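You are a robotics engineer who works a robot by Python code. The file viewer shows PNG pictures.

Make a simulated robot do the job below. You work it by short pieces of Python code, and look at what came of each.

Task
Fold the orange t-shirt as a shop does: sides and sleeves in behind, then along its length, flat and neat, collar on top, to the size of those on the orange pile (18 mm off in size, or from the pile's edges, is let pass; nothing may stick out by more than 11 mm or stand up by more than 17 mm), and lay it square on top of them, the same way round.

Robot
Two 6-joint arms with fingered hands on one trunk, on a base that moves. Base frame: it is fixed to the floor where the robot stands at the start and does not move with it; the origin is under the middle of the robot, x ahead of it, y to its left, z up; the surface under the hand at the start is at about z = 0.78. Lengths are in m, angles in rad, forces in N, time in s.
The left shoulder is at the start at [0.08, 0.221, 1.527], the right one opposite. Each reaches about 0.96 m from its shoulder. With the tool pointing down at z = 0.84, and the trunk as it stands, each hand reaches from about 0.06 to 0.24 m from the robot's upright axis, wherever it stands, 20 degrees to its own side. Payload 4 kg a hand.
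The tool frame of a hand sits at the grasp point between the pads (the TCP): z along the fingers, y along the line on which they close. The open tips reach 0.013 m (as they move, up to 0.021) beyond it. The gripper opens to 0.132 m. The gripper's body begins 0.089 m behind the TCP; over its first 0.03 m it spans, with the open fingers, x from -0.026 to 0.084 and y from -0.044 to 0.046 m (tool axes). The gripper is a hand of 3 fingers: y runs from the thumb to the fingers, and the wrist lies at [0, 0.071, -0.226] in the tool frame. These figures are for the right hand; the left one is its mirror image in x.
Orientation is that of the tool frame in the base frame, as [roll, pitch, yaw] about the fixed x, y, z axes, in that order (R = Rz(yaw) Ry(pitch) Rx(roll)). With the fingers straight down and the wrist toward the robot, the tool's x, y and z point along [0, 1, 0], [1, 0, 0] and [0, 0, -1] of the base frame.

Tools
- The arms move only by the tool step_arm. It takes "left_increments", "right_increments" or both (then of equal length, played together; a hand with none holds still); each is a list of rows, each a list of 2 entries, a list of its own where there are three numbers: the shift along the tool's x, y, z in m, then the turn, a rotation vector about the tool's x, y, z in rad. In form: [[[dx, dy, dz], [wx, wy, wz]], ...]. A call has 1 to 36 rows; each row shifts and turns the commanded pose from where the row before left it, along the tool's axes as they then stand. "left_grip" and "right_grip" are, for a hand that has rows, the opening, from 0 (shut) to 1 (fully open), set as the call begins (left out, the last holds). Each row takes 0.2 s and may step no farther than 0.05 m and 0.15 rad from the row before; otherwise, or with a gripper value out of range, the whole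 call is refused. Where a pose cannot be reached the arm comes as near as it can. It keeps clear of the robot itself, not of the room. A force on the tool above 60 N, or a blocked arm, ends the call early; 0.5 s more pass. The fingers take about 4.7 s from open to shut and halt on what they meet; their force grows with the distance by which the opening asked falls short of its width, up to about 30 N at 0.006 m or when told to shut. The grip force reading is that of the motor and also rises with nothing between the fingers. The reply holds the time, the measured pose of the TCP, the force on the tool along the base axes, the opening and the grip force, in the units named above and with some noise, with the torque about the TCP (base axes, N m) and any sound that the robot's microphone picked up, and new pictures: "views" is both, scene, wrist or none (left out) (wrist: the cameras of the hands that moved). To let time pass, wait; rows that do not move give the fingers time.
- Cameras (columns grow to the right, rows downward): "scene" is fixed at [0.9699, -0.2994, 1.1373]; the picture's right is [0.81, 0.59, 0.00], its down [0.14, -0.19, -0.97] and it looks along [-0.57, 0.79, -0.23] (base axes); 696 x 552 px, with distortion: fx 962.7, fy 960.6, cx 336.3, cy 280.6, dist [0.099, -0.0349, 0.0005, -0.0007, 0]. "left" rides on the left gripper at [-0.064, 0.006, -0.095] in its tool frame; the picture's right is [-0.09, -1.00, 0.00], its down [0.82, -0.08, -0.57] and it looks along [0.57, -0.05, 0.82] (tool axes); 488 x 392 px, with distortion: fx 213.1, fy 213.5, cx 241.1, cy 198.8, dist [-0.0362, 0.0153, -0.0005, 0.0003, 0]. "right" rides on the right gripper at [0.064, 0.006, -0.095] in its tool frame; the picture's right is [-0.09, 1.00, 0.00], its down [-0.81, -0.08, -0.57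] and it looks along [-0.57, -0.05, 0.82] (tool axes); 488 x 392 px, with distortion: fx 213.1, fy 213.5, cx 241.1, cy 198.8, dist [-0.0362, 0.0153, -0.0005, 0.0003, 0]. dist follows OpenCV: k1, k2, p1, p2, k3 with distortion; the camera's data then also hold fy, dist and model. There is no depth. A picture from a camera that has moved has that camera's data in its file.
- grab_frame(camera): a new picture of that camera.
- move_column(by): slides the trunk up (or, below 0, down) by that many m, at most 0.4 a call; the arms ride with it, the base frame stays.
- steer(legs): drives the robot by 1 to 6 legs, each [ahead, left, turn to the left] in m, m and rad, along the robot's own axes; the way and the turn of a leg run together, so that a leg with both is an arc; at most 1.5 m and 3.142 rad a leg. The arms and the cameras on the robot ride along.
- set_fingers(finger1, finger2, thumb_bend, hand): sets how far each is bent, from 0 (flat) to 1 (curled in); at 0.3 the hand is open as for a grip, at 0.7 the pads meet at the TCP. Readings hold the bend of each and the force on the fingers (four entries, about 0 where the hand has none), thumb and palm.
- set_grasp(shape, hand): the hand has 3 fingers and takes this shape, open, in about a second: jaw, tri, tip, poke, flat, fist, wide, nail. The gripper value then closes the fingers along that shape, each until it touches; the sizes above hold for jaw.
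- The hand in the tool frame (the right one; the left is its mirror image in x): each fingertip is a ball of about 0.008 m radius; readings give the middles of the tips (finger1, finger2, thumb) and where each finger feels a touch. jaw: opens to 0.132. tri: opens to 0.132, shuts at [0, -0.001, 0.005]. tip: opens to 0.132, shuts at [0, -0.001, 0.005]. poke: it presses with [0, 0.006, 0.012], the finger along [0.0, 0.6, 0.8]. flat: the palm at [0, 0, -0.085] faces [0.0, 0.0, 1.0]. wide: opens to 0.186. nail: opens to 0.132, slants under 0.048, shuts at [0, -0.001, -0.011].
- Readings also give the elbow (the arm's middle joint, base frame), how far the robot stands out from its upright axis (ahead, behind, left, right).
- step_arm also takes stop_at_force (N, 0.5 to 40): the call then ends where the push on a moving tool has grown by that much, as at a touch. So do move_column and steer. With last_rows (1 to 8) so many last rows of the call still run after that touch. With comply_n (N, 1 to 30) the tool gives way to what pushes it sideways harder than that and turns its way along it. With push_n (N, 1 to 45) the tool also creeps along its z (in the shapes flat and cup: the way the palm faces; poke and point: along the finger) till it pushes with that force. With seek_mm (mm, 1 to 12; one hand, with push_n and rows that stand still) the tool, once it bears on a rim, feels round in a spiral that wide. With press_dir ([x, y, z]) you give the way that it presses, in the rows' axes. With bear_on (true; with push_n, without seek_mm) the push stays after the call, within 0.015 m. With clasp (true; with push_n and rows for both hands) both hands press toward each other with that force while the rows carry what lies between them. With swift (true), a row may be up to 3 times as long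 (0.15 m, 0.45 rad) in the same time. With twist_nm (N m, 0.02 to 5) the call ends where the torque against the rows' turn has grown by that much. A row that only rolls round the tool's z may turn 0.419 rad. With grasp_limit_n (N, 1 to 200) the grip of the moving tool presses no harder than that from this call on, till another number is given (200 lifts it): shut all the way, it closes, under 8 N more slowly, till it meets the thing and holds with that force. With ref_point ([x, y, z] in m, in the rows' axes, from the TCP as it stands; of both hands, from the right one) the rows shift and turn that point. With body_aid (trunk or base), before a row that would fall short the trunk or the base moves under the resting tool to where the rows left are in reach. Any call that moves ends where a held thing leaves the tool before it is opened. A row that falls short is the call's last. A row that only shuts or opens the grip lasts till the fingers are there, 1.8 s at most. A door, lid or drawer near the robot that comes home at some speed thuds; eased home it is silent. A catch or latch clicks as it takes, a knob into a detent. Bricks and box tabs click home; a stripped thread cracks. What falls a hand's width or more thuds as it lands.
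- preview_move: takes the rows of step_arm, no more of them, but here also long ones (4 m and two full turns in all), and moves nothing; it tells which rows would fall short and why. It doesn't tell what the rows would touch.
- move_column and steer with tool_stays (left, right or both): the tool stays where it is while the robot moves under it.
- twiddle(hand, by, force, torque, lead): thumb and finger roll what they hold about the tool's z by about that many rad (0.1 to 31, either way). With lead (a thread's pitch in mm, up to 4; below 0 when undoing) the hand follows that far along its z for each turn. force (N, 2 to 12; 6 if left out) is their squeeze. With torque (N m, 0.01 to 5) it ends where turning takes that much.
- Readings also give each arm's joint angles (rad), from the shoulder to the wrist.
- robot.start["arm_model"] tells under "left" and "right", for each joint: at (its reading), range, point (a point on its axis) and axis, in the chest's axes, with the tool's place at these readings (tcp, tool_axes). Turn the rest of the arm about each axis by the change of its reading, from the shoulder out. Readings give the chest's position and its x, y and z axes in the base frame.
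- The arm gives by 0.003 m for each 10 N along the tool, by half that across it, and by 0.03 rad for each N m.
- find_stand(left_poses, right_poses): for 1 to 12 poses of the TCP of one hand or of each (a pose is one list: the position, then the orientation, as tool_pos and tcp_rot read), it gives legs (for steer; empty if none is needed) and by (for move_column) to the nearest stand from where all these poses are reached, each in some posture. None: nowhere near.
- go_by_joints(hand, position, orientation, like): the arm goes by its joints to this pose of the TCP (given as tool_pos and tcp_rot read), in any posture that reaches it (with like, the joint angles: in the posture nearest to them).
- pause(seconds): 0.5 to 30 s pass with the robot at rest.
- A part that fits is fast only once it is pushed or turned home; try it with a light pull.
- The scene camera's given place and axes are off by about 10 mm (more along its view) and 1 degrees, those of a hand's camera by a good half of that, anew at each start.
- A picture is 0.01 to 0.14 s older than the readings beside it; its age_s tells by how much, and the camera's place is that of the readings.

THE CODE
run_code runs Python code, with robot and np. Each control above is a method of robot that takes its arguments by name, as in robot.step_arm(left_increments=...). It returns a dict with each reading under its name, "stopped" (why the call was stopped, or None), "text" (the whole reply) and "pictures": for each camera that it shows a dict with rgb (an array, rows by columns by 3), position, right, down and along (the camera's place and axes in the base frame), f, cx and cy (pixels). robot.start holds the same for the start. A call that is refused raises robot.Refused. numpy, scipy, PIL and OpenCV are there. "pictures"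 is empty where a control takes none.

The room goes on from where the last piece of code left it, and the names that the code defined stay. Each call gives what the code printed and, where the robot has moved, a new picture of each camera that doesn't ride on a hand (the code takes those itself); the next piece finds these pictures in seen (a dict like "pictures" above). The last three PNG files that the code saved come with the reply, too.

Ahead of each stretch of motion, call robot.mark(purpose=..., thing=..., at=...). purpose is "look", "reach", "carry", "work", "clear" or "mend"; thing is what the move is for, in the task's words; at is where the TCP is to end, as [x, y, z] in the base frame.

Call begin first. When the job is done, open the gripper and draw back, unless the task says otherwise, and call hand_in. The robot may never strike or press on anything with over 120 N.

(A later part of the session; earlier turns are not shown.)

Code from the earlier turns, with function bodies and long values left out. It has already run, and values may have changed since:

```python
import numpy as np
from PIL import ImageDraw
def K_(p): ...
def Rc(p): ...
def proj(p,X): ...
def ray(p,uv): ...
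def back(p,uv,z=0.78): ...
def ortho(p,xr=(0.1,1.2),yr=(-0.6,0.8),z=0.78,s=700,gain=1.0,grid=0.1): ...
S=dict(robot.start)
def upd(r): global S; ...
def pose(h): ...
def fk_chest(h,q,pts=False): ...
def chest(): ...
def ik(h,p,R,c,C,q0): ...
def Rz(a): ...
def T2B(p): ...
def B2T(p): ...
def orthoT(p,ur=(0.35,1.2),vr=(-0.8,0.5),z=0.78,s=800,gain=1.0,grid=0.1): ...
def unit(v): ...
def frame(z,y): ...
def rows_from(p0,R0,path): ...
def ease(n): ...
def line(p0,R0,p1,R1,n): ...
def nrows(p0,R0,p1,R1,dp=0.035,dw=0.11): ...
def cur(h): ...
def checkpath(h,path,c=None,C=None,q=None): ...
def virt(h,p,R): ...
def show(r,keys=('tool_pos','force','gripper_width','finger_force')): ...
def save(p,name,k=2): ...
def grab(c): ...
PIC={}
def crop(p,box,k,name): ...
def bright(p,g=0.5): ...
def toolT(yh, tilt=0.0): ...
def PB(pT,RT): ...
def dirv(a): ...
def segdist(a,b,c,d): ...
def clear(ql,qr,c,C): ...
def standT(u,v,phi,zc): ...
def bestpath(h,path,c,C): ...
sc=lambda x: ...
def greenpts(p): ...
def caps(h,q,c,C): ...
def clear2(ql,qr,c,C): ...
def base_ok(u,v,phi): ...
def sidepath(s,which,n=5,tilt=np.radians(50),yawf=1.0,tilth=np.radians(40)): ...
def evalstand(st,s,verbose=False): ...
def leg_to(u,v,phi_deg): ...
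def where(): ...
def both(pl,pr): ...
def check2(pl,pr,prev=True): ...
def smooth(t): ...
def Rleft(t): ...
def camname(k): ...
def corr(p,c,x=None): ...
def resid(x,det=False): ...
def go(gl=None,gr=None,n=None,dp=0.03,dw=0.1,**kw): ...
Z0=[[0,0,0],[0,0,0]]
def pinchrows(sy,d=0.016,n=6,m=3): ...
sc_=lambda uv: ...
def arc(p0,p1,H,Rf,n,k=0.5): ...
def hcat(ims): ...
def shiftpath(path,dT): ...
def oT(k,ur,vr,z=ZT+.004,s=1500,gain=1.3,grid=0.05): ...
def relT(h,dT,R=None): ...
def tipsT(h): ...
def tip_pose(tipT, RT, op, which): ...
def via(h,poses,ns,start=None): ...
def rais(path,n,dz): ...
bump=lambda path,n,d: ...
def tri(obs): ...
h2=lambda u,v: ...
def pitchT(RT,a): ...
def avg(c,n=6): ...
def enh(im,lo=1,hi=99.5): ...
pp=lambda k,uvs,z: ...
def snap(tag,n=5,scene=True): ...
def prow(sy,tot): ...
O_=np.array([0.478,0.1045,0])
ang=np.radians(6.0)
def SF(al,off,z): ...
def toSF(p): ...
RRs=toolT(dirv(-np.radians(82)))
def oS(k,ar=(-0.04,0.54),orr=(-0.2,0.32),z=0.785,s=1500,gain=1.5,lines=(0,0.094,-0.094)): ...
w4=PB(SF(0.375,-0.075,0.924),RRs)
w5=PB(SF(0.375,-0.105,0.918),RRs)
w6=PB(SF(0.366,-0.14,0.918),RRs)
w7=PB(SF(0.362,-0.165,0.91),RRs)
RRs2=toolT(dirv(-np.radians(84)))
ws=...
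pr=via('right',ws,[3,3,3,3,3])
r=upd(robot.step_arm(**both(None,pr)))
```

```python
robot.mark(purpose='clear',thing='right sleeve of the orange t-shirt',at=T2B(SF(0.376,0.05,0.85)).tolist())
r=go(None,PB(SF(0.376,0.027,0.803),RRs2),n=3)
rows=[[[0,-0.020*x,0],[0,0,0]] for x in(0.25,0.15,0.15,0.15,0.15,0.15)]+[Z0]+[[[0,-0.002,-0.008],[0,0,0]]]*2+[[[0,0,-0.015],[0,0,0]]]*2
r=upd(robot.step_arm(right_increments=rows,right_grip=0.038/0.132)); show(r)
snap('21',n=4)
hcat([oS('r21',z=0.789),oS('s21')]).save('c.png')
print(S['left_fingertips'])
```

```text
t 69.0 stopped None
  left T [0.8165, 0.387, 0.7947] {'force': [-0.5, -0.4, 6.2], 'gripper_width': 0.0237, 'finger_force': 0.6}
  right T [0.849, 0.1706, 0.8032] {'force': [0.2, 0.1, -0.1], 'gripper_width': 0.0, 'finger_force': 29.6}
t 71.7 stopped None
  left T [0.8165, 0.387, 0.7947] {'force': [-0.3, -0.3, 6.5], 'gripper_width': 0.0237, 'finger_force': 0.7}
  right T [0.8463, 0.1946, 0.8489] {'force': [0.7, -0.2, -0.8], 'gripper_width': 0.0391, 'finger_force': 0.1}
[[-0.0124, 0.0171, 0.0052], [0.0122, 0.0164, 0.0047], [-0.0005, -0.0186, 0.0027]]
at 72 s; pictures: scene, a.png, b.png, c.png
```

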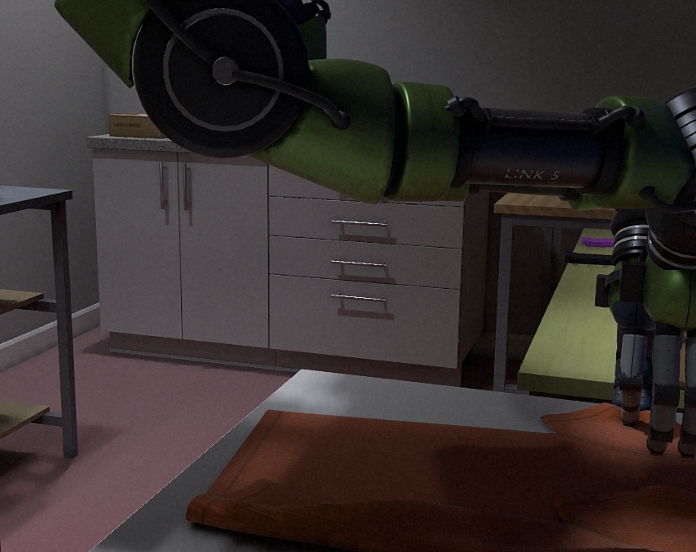

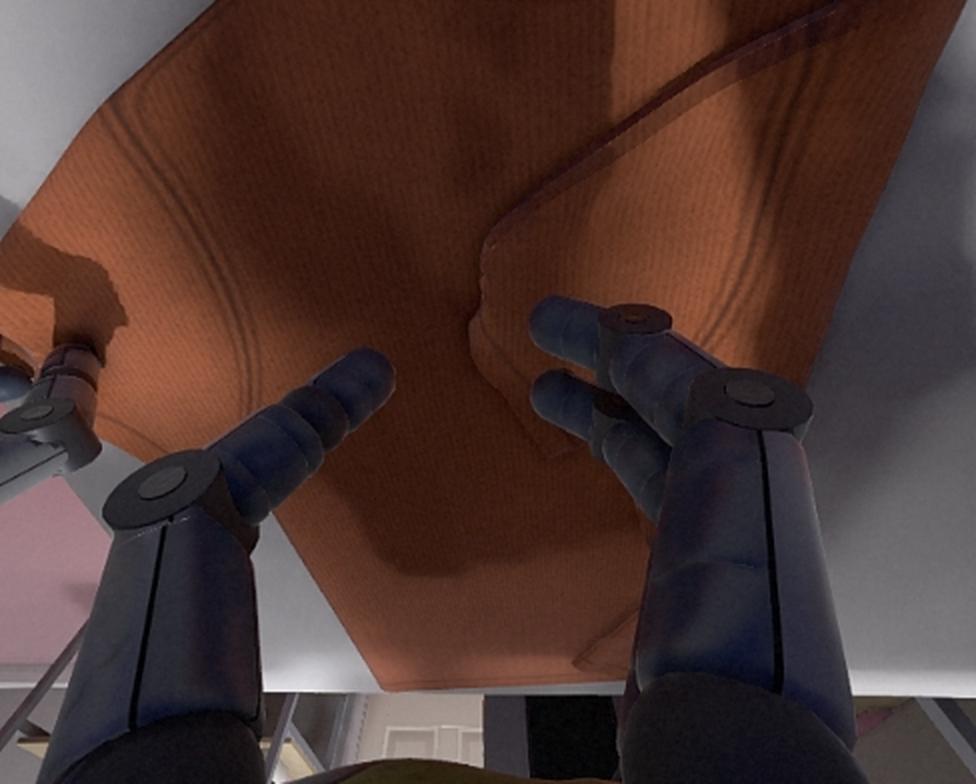

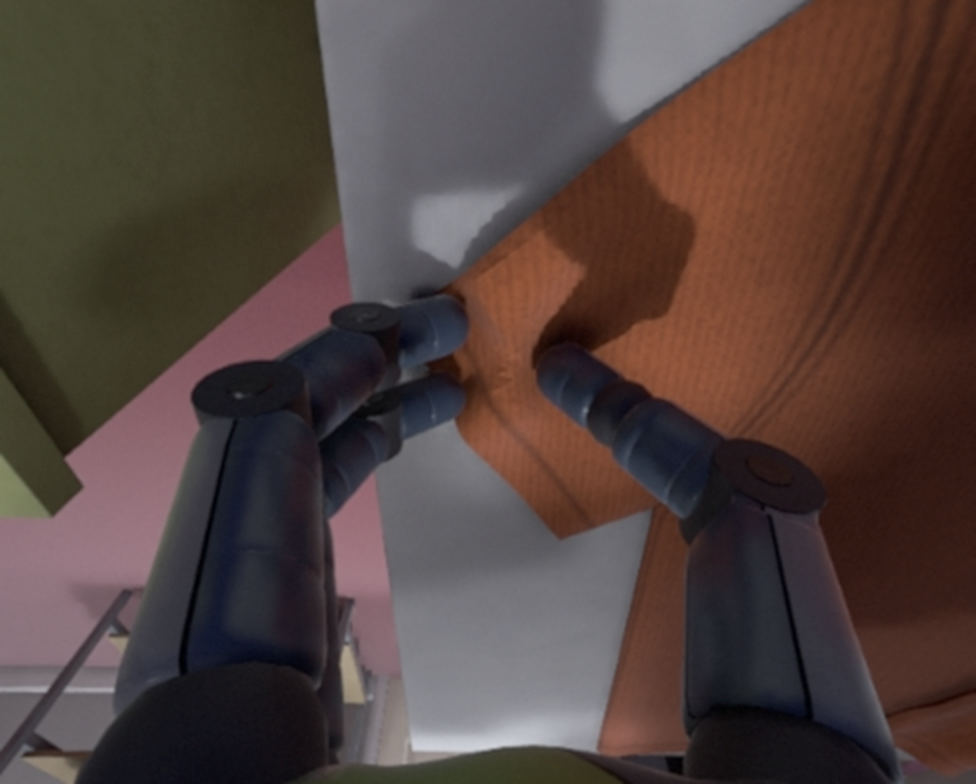

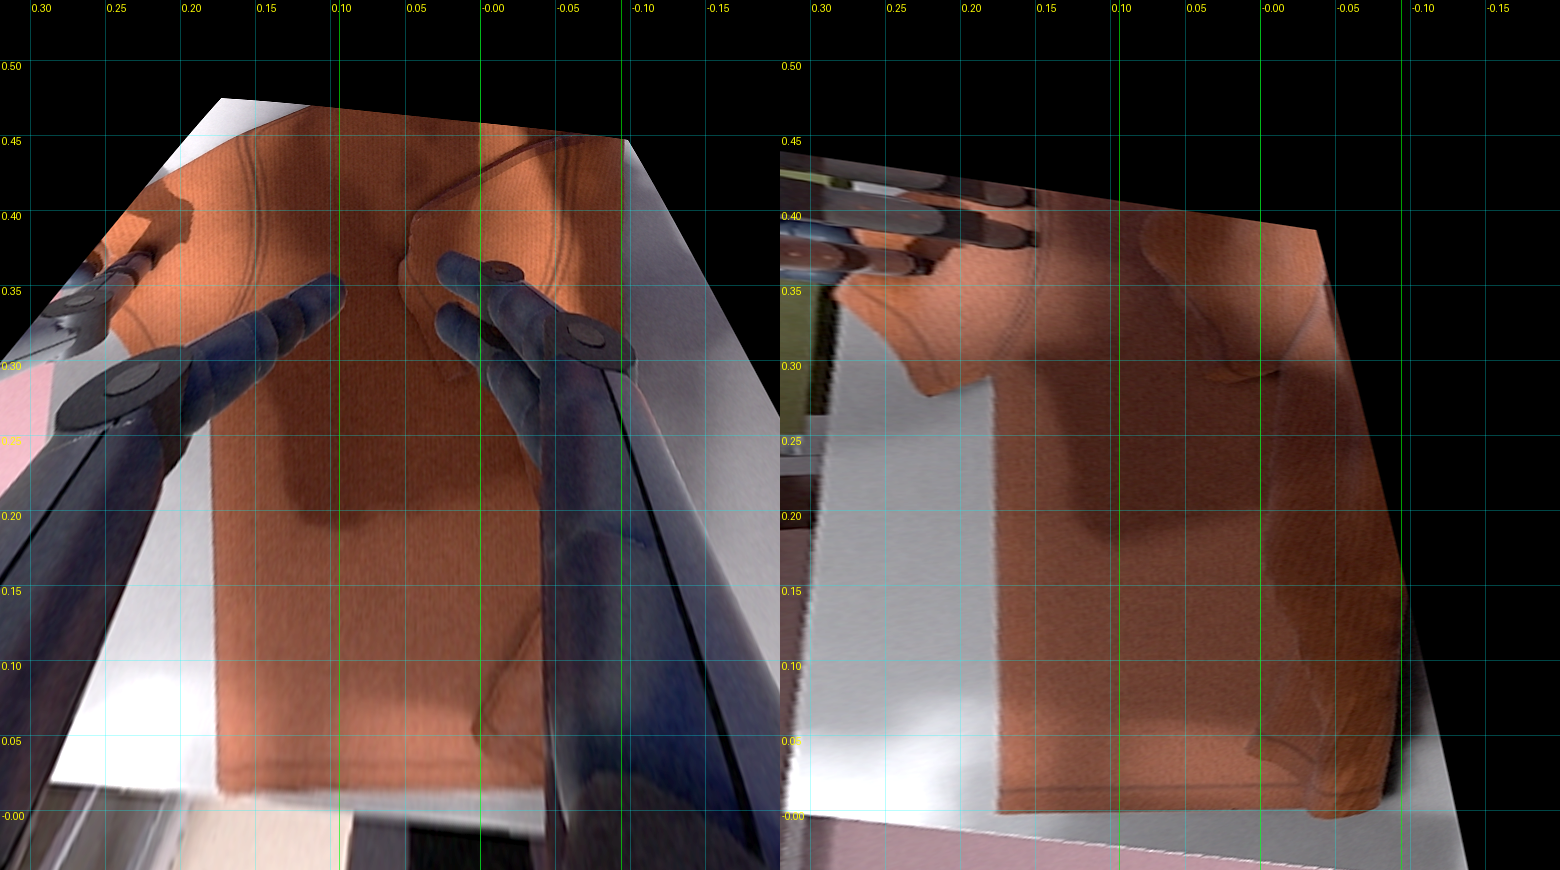

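```python
g=PB(SF(0.06,-0.03,0.865),toolT(dirv(-np.radians(84))))
pr=line(*cur('right'),*g,12); pr=[(p+[0,0,0.015*np.sin(np.pi*(i+1)/12)],R) for i,(p,R) in enumerate(pr)]
check2(None,pr)
robot.mark(purpose='mend',thing='right hem corner of the orange t-shirt',at=g[0].tolist())
r=upd(robot.step_arm(**both(None,pr[:7]))); show(r)
PIC['r22']=avg('right',4)
r=upd(robot.step_arm(**both(None,pr[7:]))); show(r)
snap('23',n=4)
hcat([oS('r22',(-0.04,0.3),(-0.15,0.2),z=0.789,s=2200),oS('r23',(-0.04,0.3),(-0.15,0.2),z=0.789,s=2200)]).save('b.png')
crop(bright(PIC['s23'],0.8),(140,440,440,552),5,'c.png')
```

```text
err 0.0 0.0 margin 0.26 0.47 clear [0.12 0.13 0.14 0.15 0.17 0.18 0.18 0.18 0.18 0.18 0.18 0.19]
end q [ 0.35  0.37  1.11  0.65 -1.75  1.21] [-0.69 -0.3   2.09  0.58 -1.39  2.17]
every row is in reach
right fingertips at the last pose, as now bent (base frame): [[0.505, 0.239, 0.86], [0.484, 0.228, 0.86], [0.47, 0.283, 0.861]]
t 73.7 stopped None
  left T [0.8165, 0.3868, 0.7948] {'force': [-0.5, -0.4, 6.6], 'gripper_width': 0.0235, 'finger_force': 0.5}
  right T [0.6621, 0.1247, 0.8735] {'force': [0.4, 0.3, -0.7], 'gripper_width': 0.0391, 'finger_force': 0.0}
t 75.1 stopped None
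  left T [0.816, 0.3868, 0.7949] {'force': [0.2, -0.2, 6.2], 'gripper_width': 0.0235, 'finger_force': 1.1}
  right T [0.5408, 0.0809, 0.8655] {'force': [0.7, 0.5, 0.2], 'gripper_width': 0.0391, 'finger_force': 0.1}
at 75 s; pictures: scene, a.png, b.png, c.png
```

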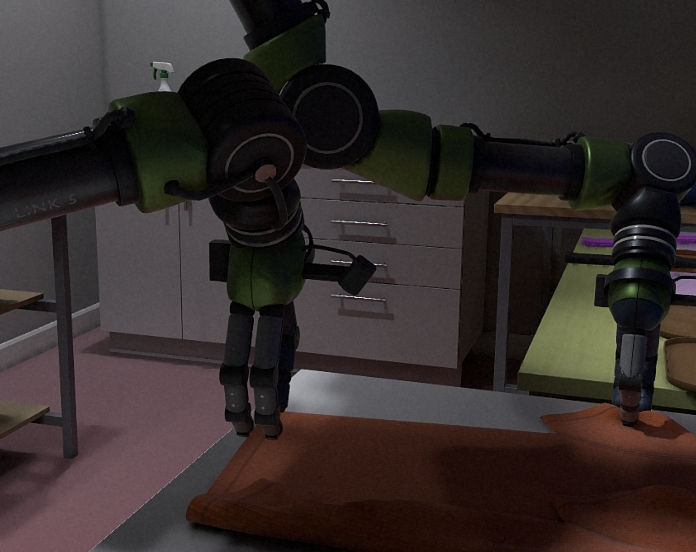

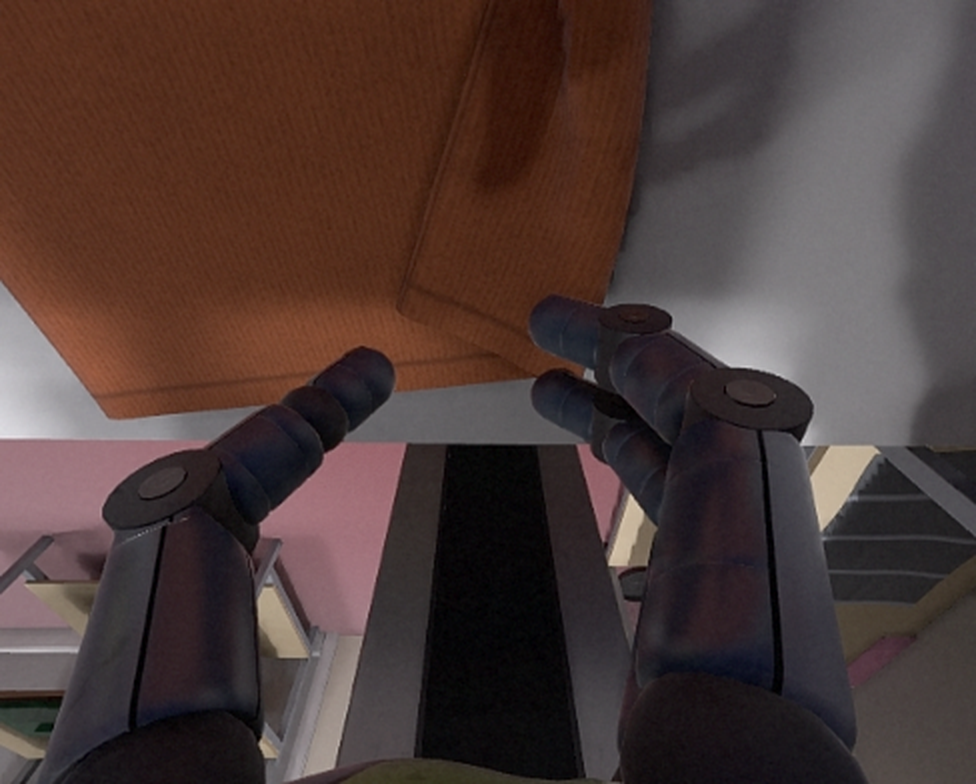

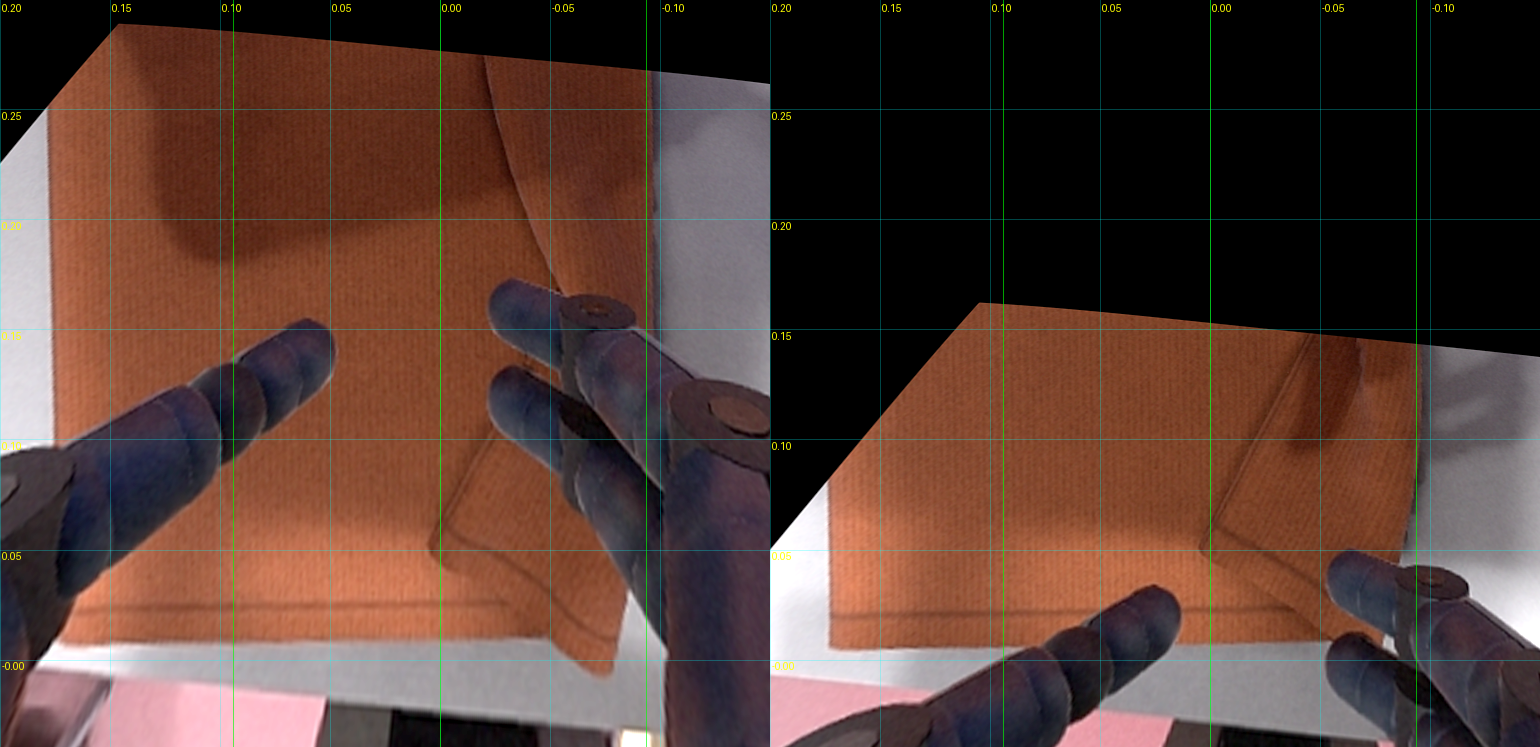

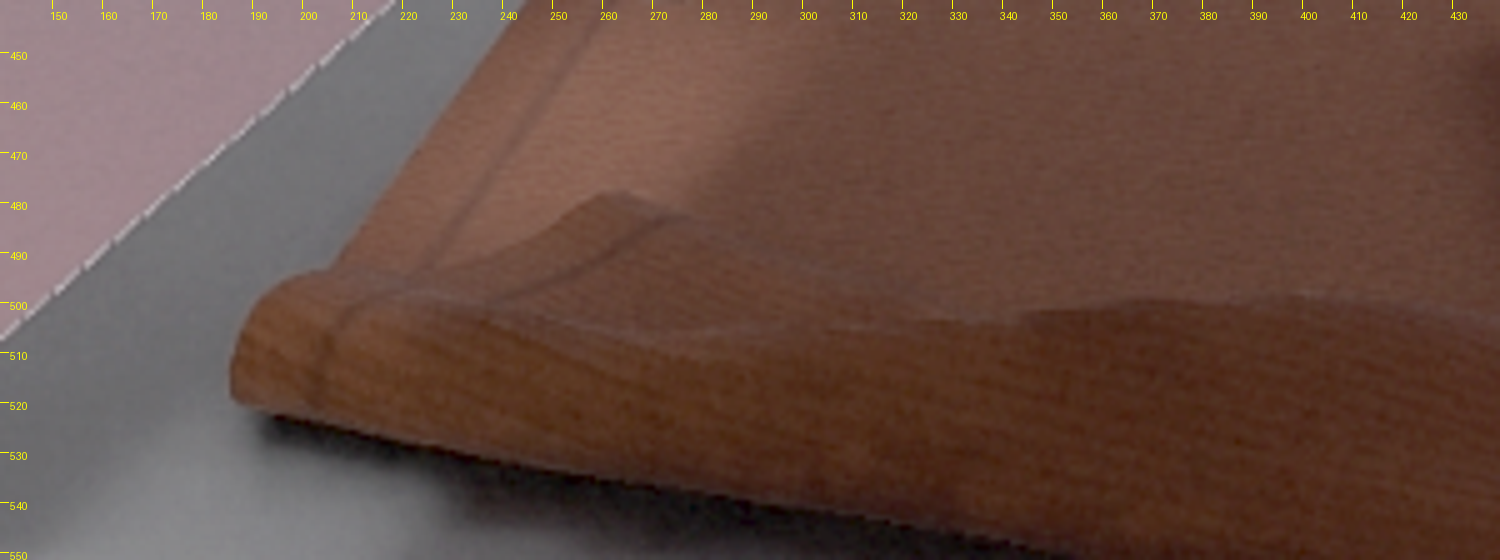

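```python
OPR=0.039
RRt=toolT(dirv(-np.radians(84)),np.radians(26))
t0_=tip_pose(SF(0.054,-0.009,0.81),RRt,OPR,-1); t1=tip_pose(SF(0.054,-0.009,0.7935),RRt,OPR,-1); t2=tip_pose(SF(0.012,-0.031,0.7935),RRt,OPR,-1)
robot.mark(purpose='mend',thing='right hem corner of the orange t-shirt',at=t2[0].tolist())
pr=via('right',[t0_,t1],[5,3]); check2(None,pr+via('right',[t2],[6],t1))
r=upd(robot.step_arm(**both(None,pr))); show(r); print([toSF(t).tolist()+[round(t[2],4)] for t in tipsT('right')])
r=upd(robot.step_arm(**both(None,via('right',[t2],[8])))); show(r); print([toSF(t).tolist()+[round(t[2],4)] for t in tipsT('right')])
snap('24',n=4)
hcat([oS('r24',(-0.04,0.3),(-0.15,0.2),z=0.789,s=2200),oS('s24',(-0.04,0.3),(-0.15,0.2),z=0.785,s=2200)]).save('b.png')
crop(bright(PIC['s24'],0.8),(140,390,696,552),3,'c.png')
```

```text
err 0.0 0.0 margin 0.26 0.47 clear [0.18 0.17 0.17 0.15 0.14 0.14 0.14 0.14 0.14 0.15 0.15 0.15 0.16 0.16]
end q [ 0.35  0.37  1.11  0.65 -1.75  1.21] [-1.02 -0.25  1.91  0.15 -1.47  2.49]
every row is in reach
right fingertips at the last pose, as now bent (base frame): [[0.471, 0.198, 0.816], [0.45, 0.187, 0.816], [0.439, 0.238, 0.793]]
t 77.1 stopped None
  left T [0.8162, 0.3866, 0.7949] {'force': [-0.1, 0.3, 6.1], 'gripper_width': 0.0237, 'finger_force': 1.2}
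  right T [0.5349, 0.0793, 0.8101] {'force': [0.7, 0.7, 1.1], 'gripper_width': 0.0387, 'finger_force': 0.0}
[[0.066, -0.0575, np.float64(0.8177)], [0.0424, -0.0574, np.float64(0.8173)], [0.0533, -0.0074, np.float64(0.794)]]
t 79.3 stopped None
  left T [0.8161, 0.3864, 0.7949] {'force': [-0.3, -0.1, 6.3], 'gripper_width': 0.0238, 'finger_force': 0.8}
  right T [0.4956, 0.0511, 0.8092] {'force': [0.7, 2.0, 1.9], 'gripper_width': 0.0394, 'finger_force': 0.1}
[[0.024, -0.0814, np.float64(0.8169)], [0.0004, -0.0813, np.float64(0.8165)], [0.0114, -0.0315, np.float64(0.793)]]
at 79 s; pictures: scene, a.png, b.png, c.png
```

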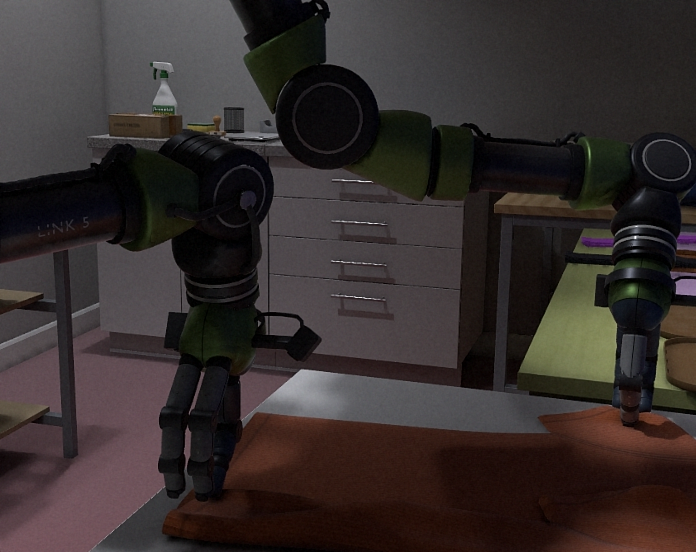

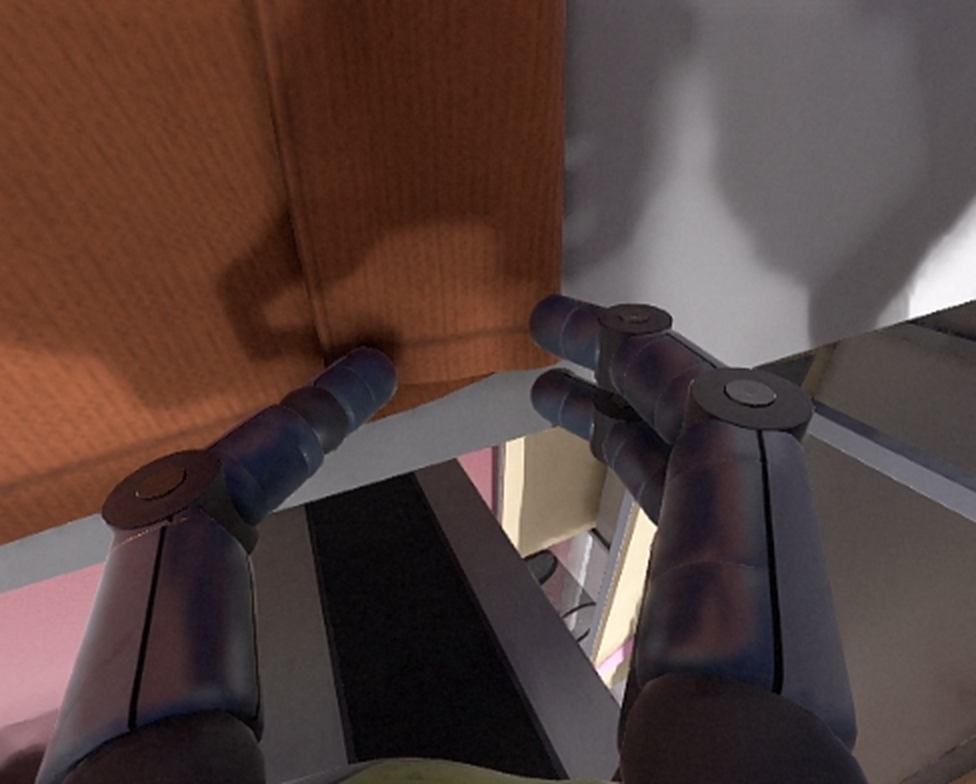

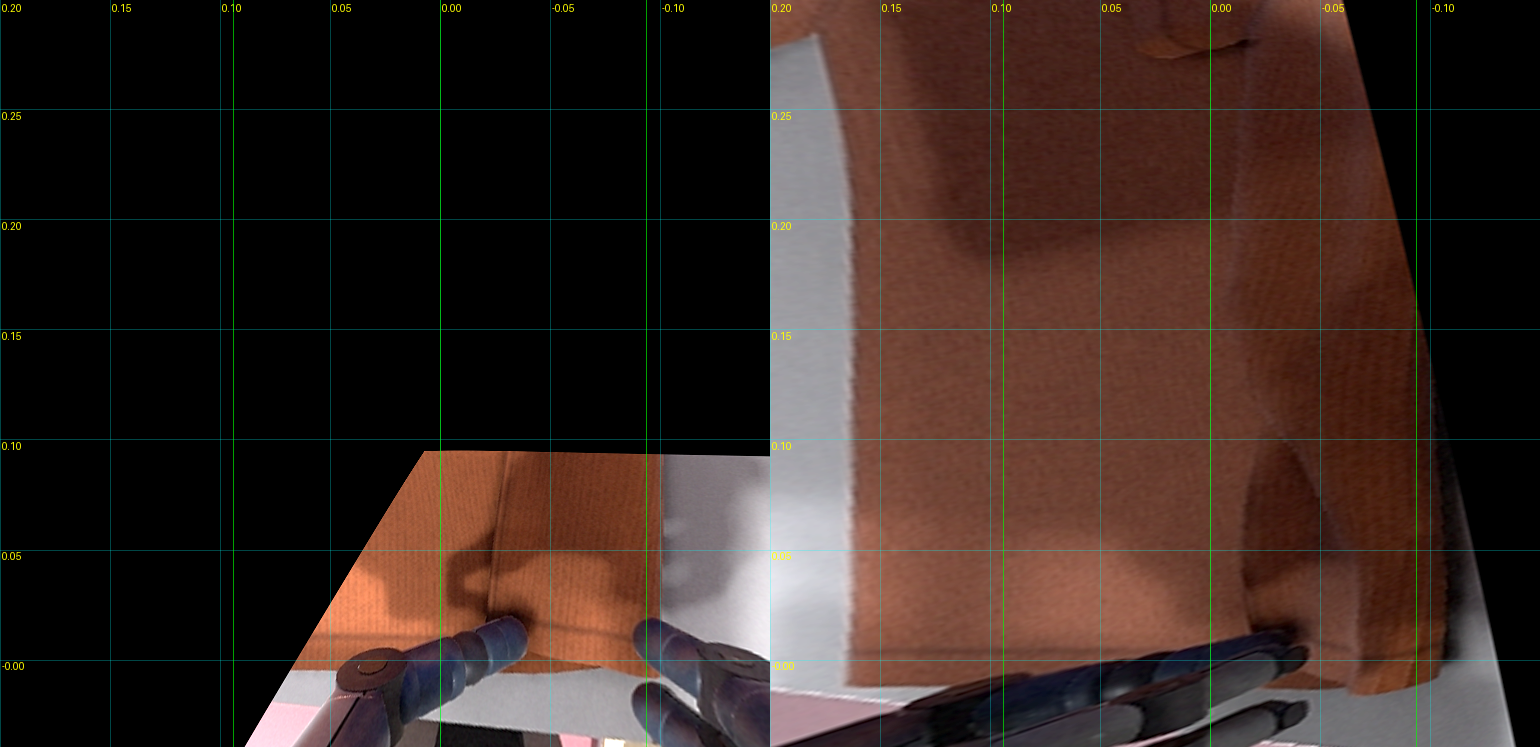

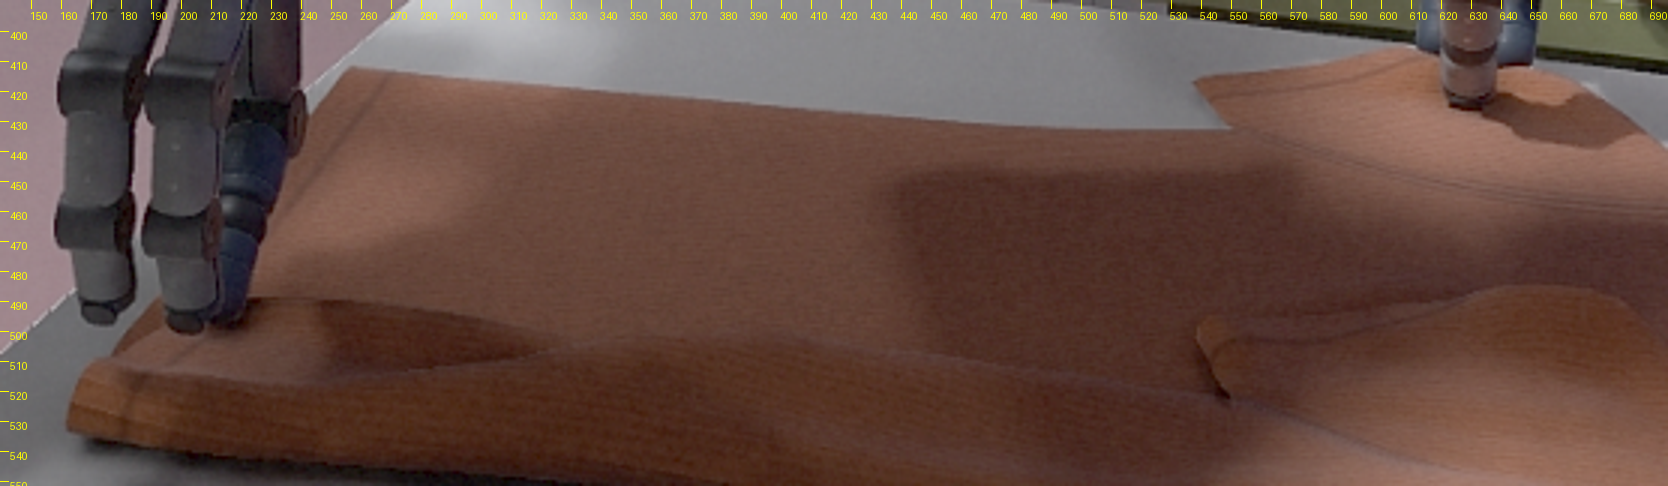

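```python
t3=tip_pose(SF(0.009,-0.031,0.7942),RRt,OPR,-1); t4=tip_pose(SF(-0.001,-0.031,0.7942),RRt,OPR,-1)
r=upd(robot.step_arm(**both(None,via('right',[t3,t4],[1,4])))); show(r); print([toSF(t).tolist()+[round(t[2],4)] for t in tipsT('right')])
snap('25',n=4)
hcat([oS('r25',(-0.04,0.3),(-0.15,0.2),z=0.787,s=2200),oS('s25',(-0.04,0.3),(-0.15,0.2),z=0.785,s=2200)]).save('b.png')
crop(bright(PIC['s25'],0.8),(140,390,696,552),3,'c.png')
```

```text
t 81.3 stopped None
  left T [0.816, 0.3864, 0.7949] {'force': [0.5, -0.1, 6.1], 'gripper_width': 0.0238, 'finger_force': 0.4}
  right T [0.4824, 0.0504, 0.8091] {'force': [1.3, 1.7, 1.0], 'gripper_width': 0.0385, 'finger_force': 0.2}
[[0.0108, -0.0807, np.float64(0.8169)], [-0.0128, -0.0806, np.float64(0.8165)], [-0.0019, -0.0308, np.float64(0.7929)]]
at 84 s; pictures: scene, a.png, b.png, c.png
```

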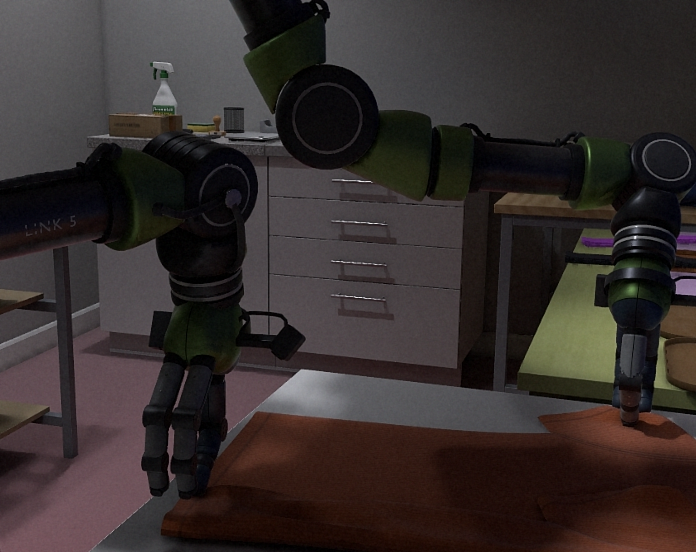

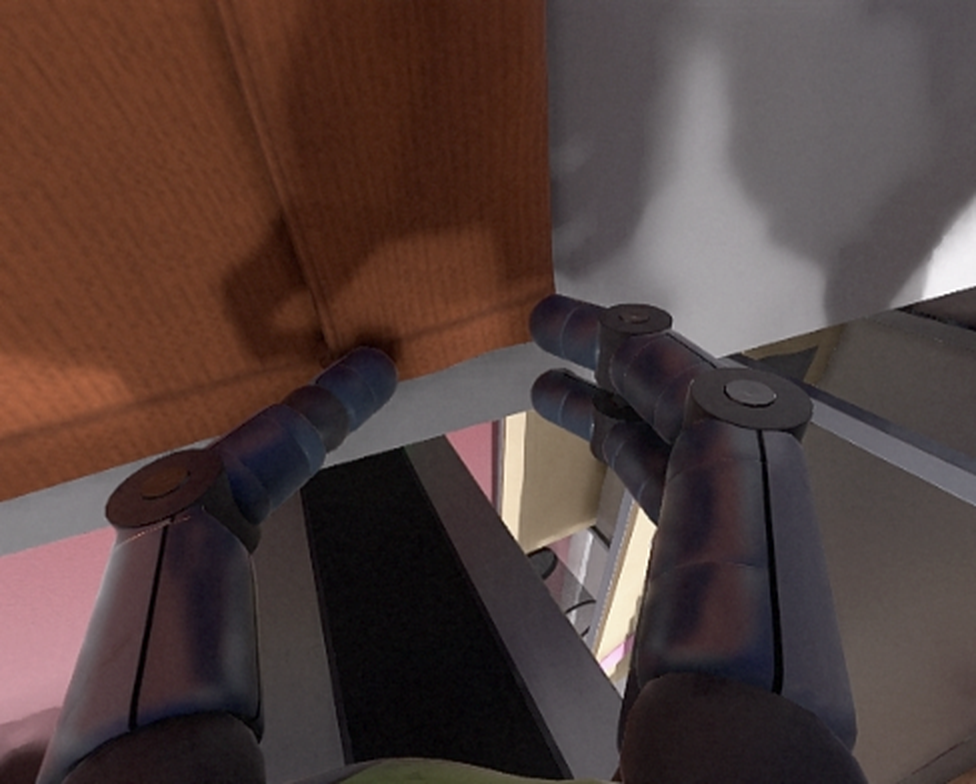

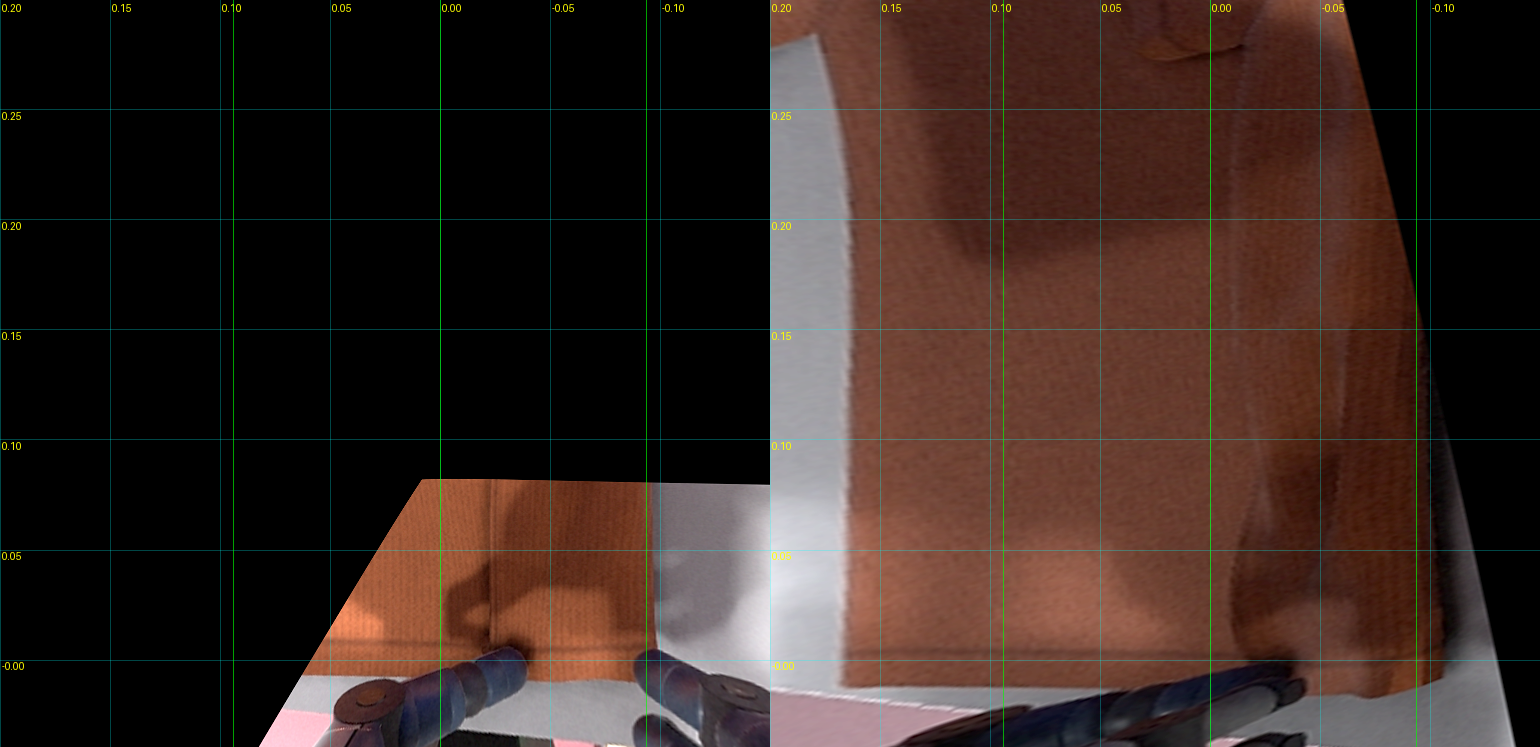

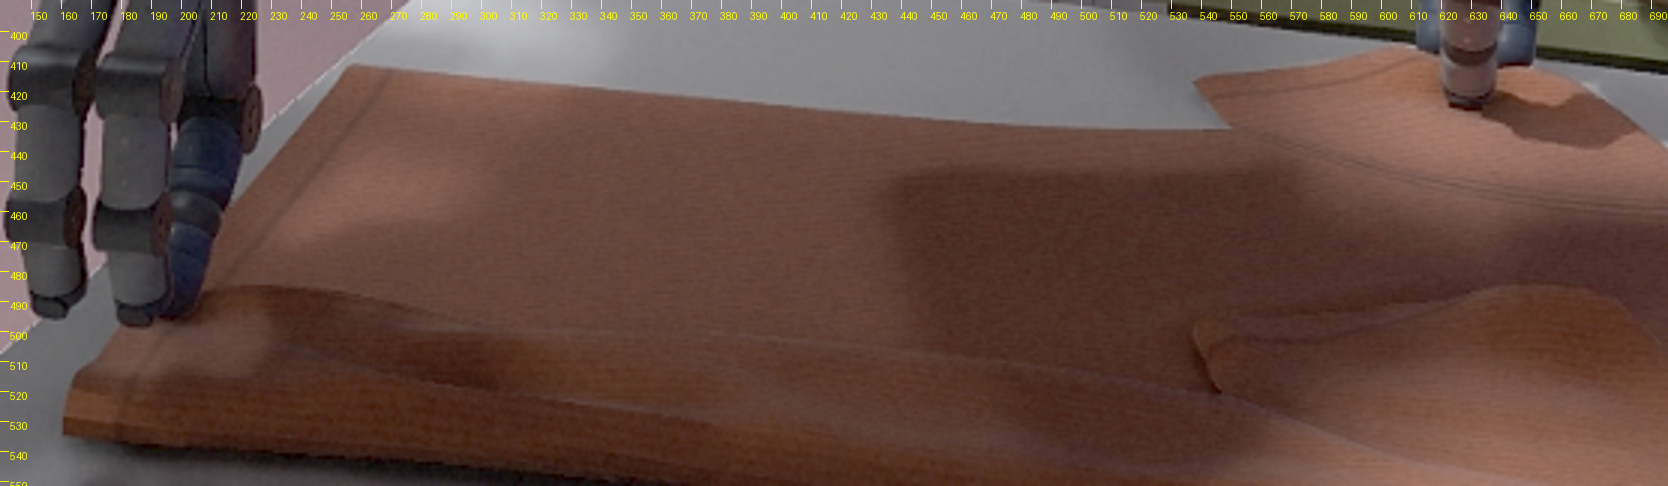

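```python
RRh=toolT(dirv(-np.radians(84)))
mid=PB(SF(0.06,0.05,0.875),pitchT(toolT(dirv(-np.radians(84)),np.radians(10)),np.radians(10)))
hov=PB(SF(0.02,0.145,0.84),RRh)
robot.mark(purpose='reach',thing='left hem corner of the orange t-shirt',at=T2B(SF(0.015,0.146,0.8)).tolist())
pr=via('right',[relT('right',[0,0,0.018]),mid],[2,5]); pr2=via('right',[hov],[5],mid); check2(None,pr+pr2)
r=upd(robot.step_arm(**both(None,pr),right_grip=0.032/0.132)); show(r)
PIC['r26']=avg('right',4)
r=upd(robot.step_arm(**both(None,via('right',[hov],[5])))); show(r)
snap('27',n=4)
hcat([oS('r26',(-0.04,0.3),(-0.15,0.25),z=0.784,s=1500),oS('r27',(-0.04,0.3),(-0.15,0.25),z=0.784,s=1500),oS('s27',(-0.04,0.4),(-0.15,0.3),z=0.783,s=1500)]).save('b.png')
oS('l27',(0.1,0.5),(-0.05,0.32),z=0.784,s=2000).save('c.png')
```

```text
err 0.0 0.0 margin 0.26 0.43 clear [0.16 0.16 0.15 0.14 0.12 0.11 0.09 0.08 0.07 0.06 0.06 0.05]
end q [ 0.35  0.37  1.11  0.65 -1.75  1.21] [-1.15 -0.03  1.76  0.36 -1.13  2.57]
every row is in reach
right fingertips at the last pose, as now bent (base frame): [[0.392, 0.379, 0.836], [0.37, 0.369, 0.836], [0.357, 0.424, 0.837]]
t 86.4 stopped None
  left T [0.8161, 0.3865, 0.7949] {'force': [0.3, 0.0, 5.9], 'gripper_width': 0.0238, 'finger_force': 0.2}
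  right T [0.532, 0.1604, 0.8754] {'force': [0.0, 0.1, 0.0], 'gripper_width': 0.0315, 'finger_force': 0.1}
t 88.1 stopped None
  left T [0.8161, 0.3866, 0.7949] {'force': [0.4, -0.4, 6.2], 'gripper_width': 0.0238, 'finger_force': 0.7}
  right T [0.4828, 0.2509, 0.8398] {'force': [-0.1, 0.2, 0.1], 'gripper_width': 0.0315, 'finger_force': 0.1}
at 88 s; pictures: scene, a.png, b.png, c.png
```

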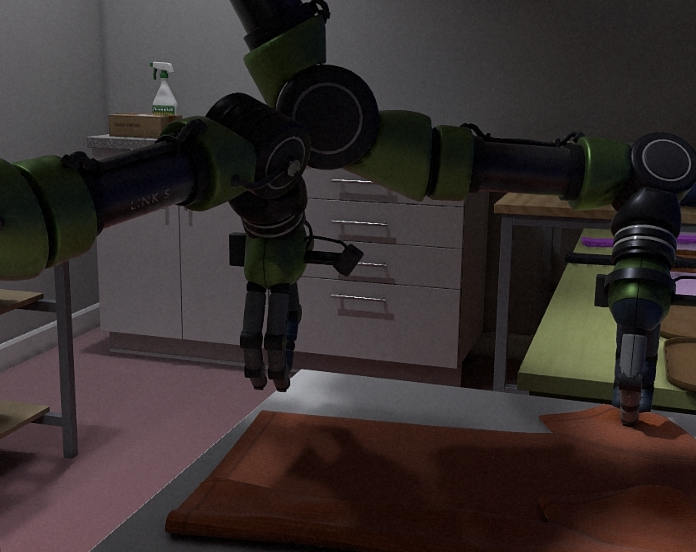

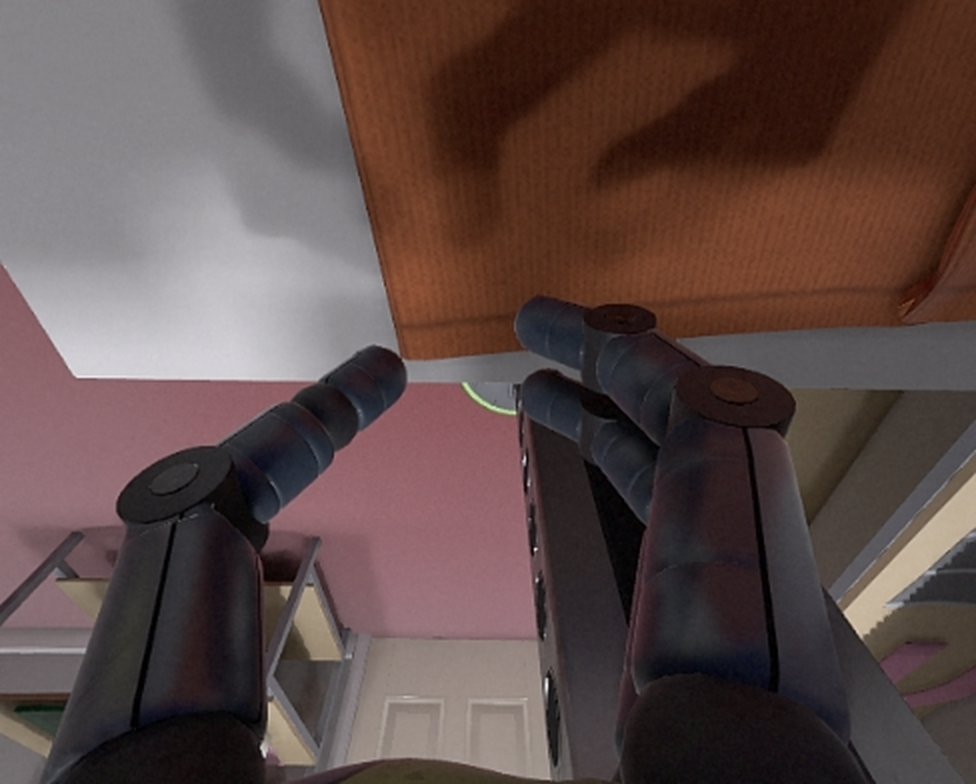

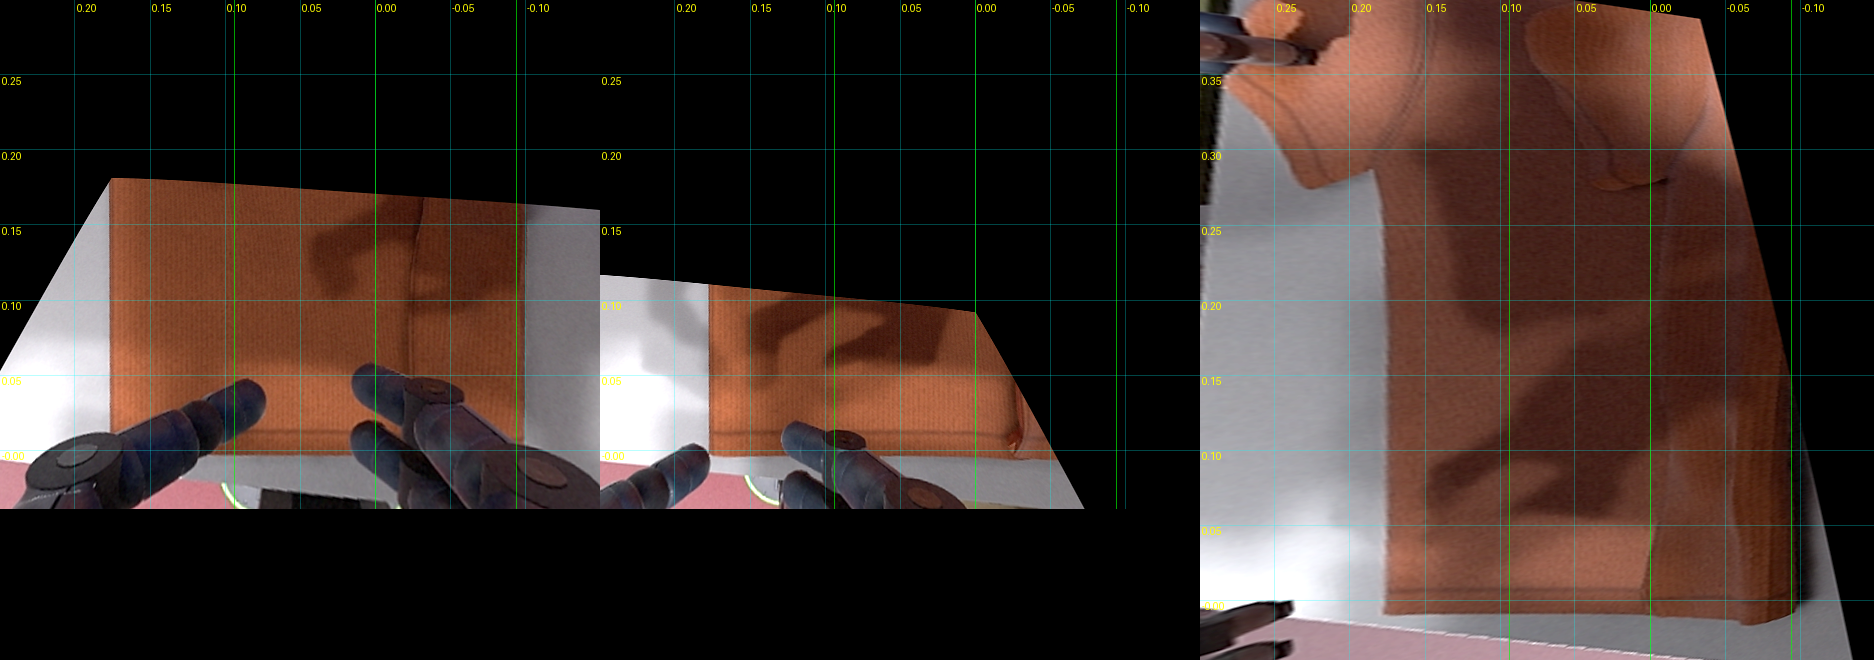

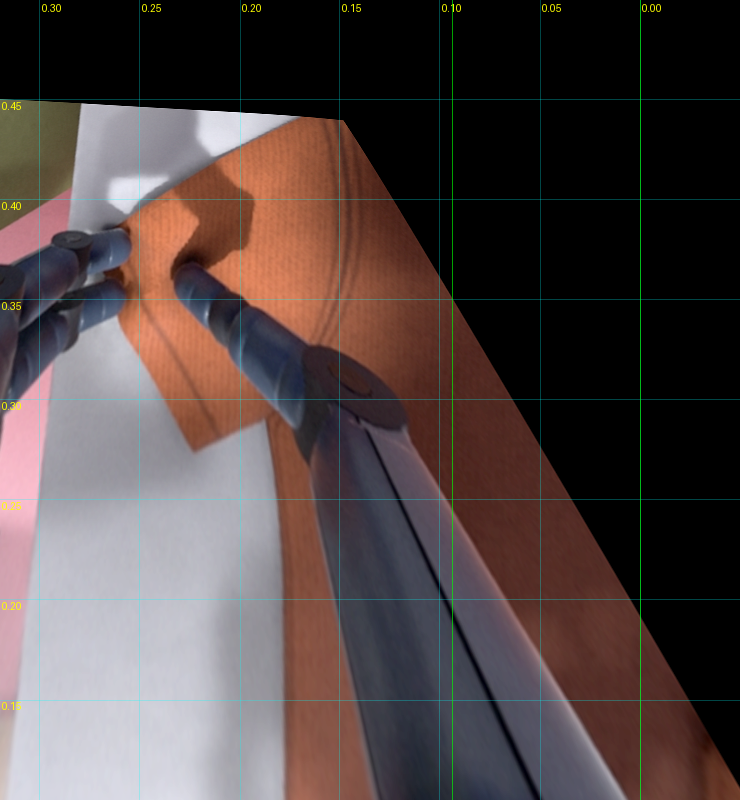

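```python
g=tip_pose(SF(0.022,0.1738,0.795),RRh,0.0315,-1)
robot.mark(purpose='reach',thing='left hem corner of the orange t-shirt',at=g[0].tolist())
r=go(None,g,n=4)
r=upd(robot.step_arm(left_increments=[Z0]*5,right_increments=[Z0]*5,push_n=6)); show(r)
print([toSF(t).tolist()+[round(t[2],4)] for t in tipsT('right')],[toSF(t).tolist()+[round(t[2],4)] for t in tipsT('left')])
robot.mark(purpose='work',thing='pinch the left edge of the orange t-shirt',at=T2B(SF(0.022,0.129,0.795)).tolist())
r=upd(robot.step_arm(left_increments=prow(-1,0.010),right_increments=prow(+1,0.020),left_grip=0,right_grip=0,push_n=6)); show(r)
print([toSF(t).tolist()+[round(t[2],4)] for t in tipsT('right')],[toSF(t).tolist()+[round(t[2],4)] for t in tipsT('left')])
snap('28',n=3)
hcat([oS('r28',(-0.04,0.3),(-0.15,0.25),z=0.784,s=1500),oS('s28',(-0.04,0.4),(-0.15,0.3),z=0.783,s=1500)]).save('c.png')
```

```text
t 89.4 stopped None
  left T [0.8161, 0.3866, 0.7949] {'force': [0.4, -0.4, 6.2], 'gripper_width': 0.0238, 'finger_force': 0.8}
  right T [0.4838, 0.2555, 0.7991] {'force': [0.7, 0.7, 0.4], 'gripper_width': 0.0315, 'finger_force': 0.0}
t 90.5 stopped None
  left T [0.8161, 0.3865, 0.7949] {'force': [0.6, 0.1, 6.1], 'gripper_width': 0.0238, 'finger_force': 0.7}
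  right T [0.4841, 0.2558, 0.7955] {'force': [0.3, -0.5, 6.8], 'gripper_width': 0.0319, 'finger_force': 0.1}
[[0.0335, 0.1258, np.float64(0.7904)], [0.009, 0.1257, np.float64(0.7909)], [0.0216, 0.1746, np.float64(0.7915)]] [[0.3803, 0.2613, np.float64(0.7902)], [0.356, 0.2631, np.float64(0.7901)], [0.3628, 0.2256, np.float64(0.7926)]]
t 93.1 stopped None
  left T [0.8163, 0.3772, 0.7928] {'force': [-1.1, 0.6, 5.2], 'gripper_width': 0.0081, 'finger_force': 30.0}
  right T [0.4864, 0.2367, 0.7954] {'force': [0.6, -0.2, 3.1], 'gripper_width': 0.0, 'finger_force': 29.8}
[[0.0347, 0.1271, np.float64(0.7904)], [0.0097, 0.1266, np.float64(0.7911)], [0.0217, 0.1378, np.float64(0.7917)]] [[0.3775, 0.2355, np.float64(0.7908)], [0.3545, 0.2447, np.float64(0.7893)], [0.3647, 0.2343, np.float64(0.7946)]]
at 94 s; pictures: scene, a.png, b.png, c.png
```

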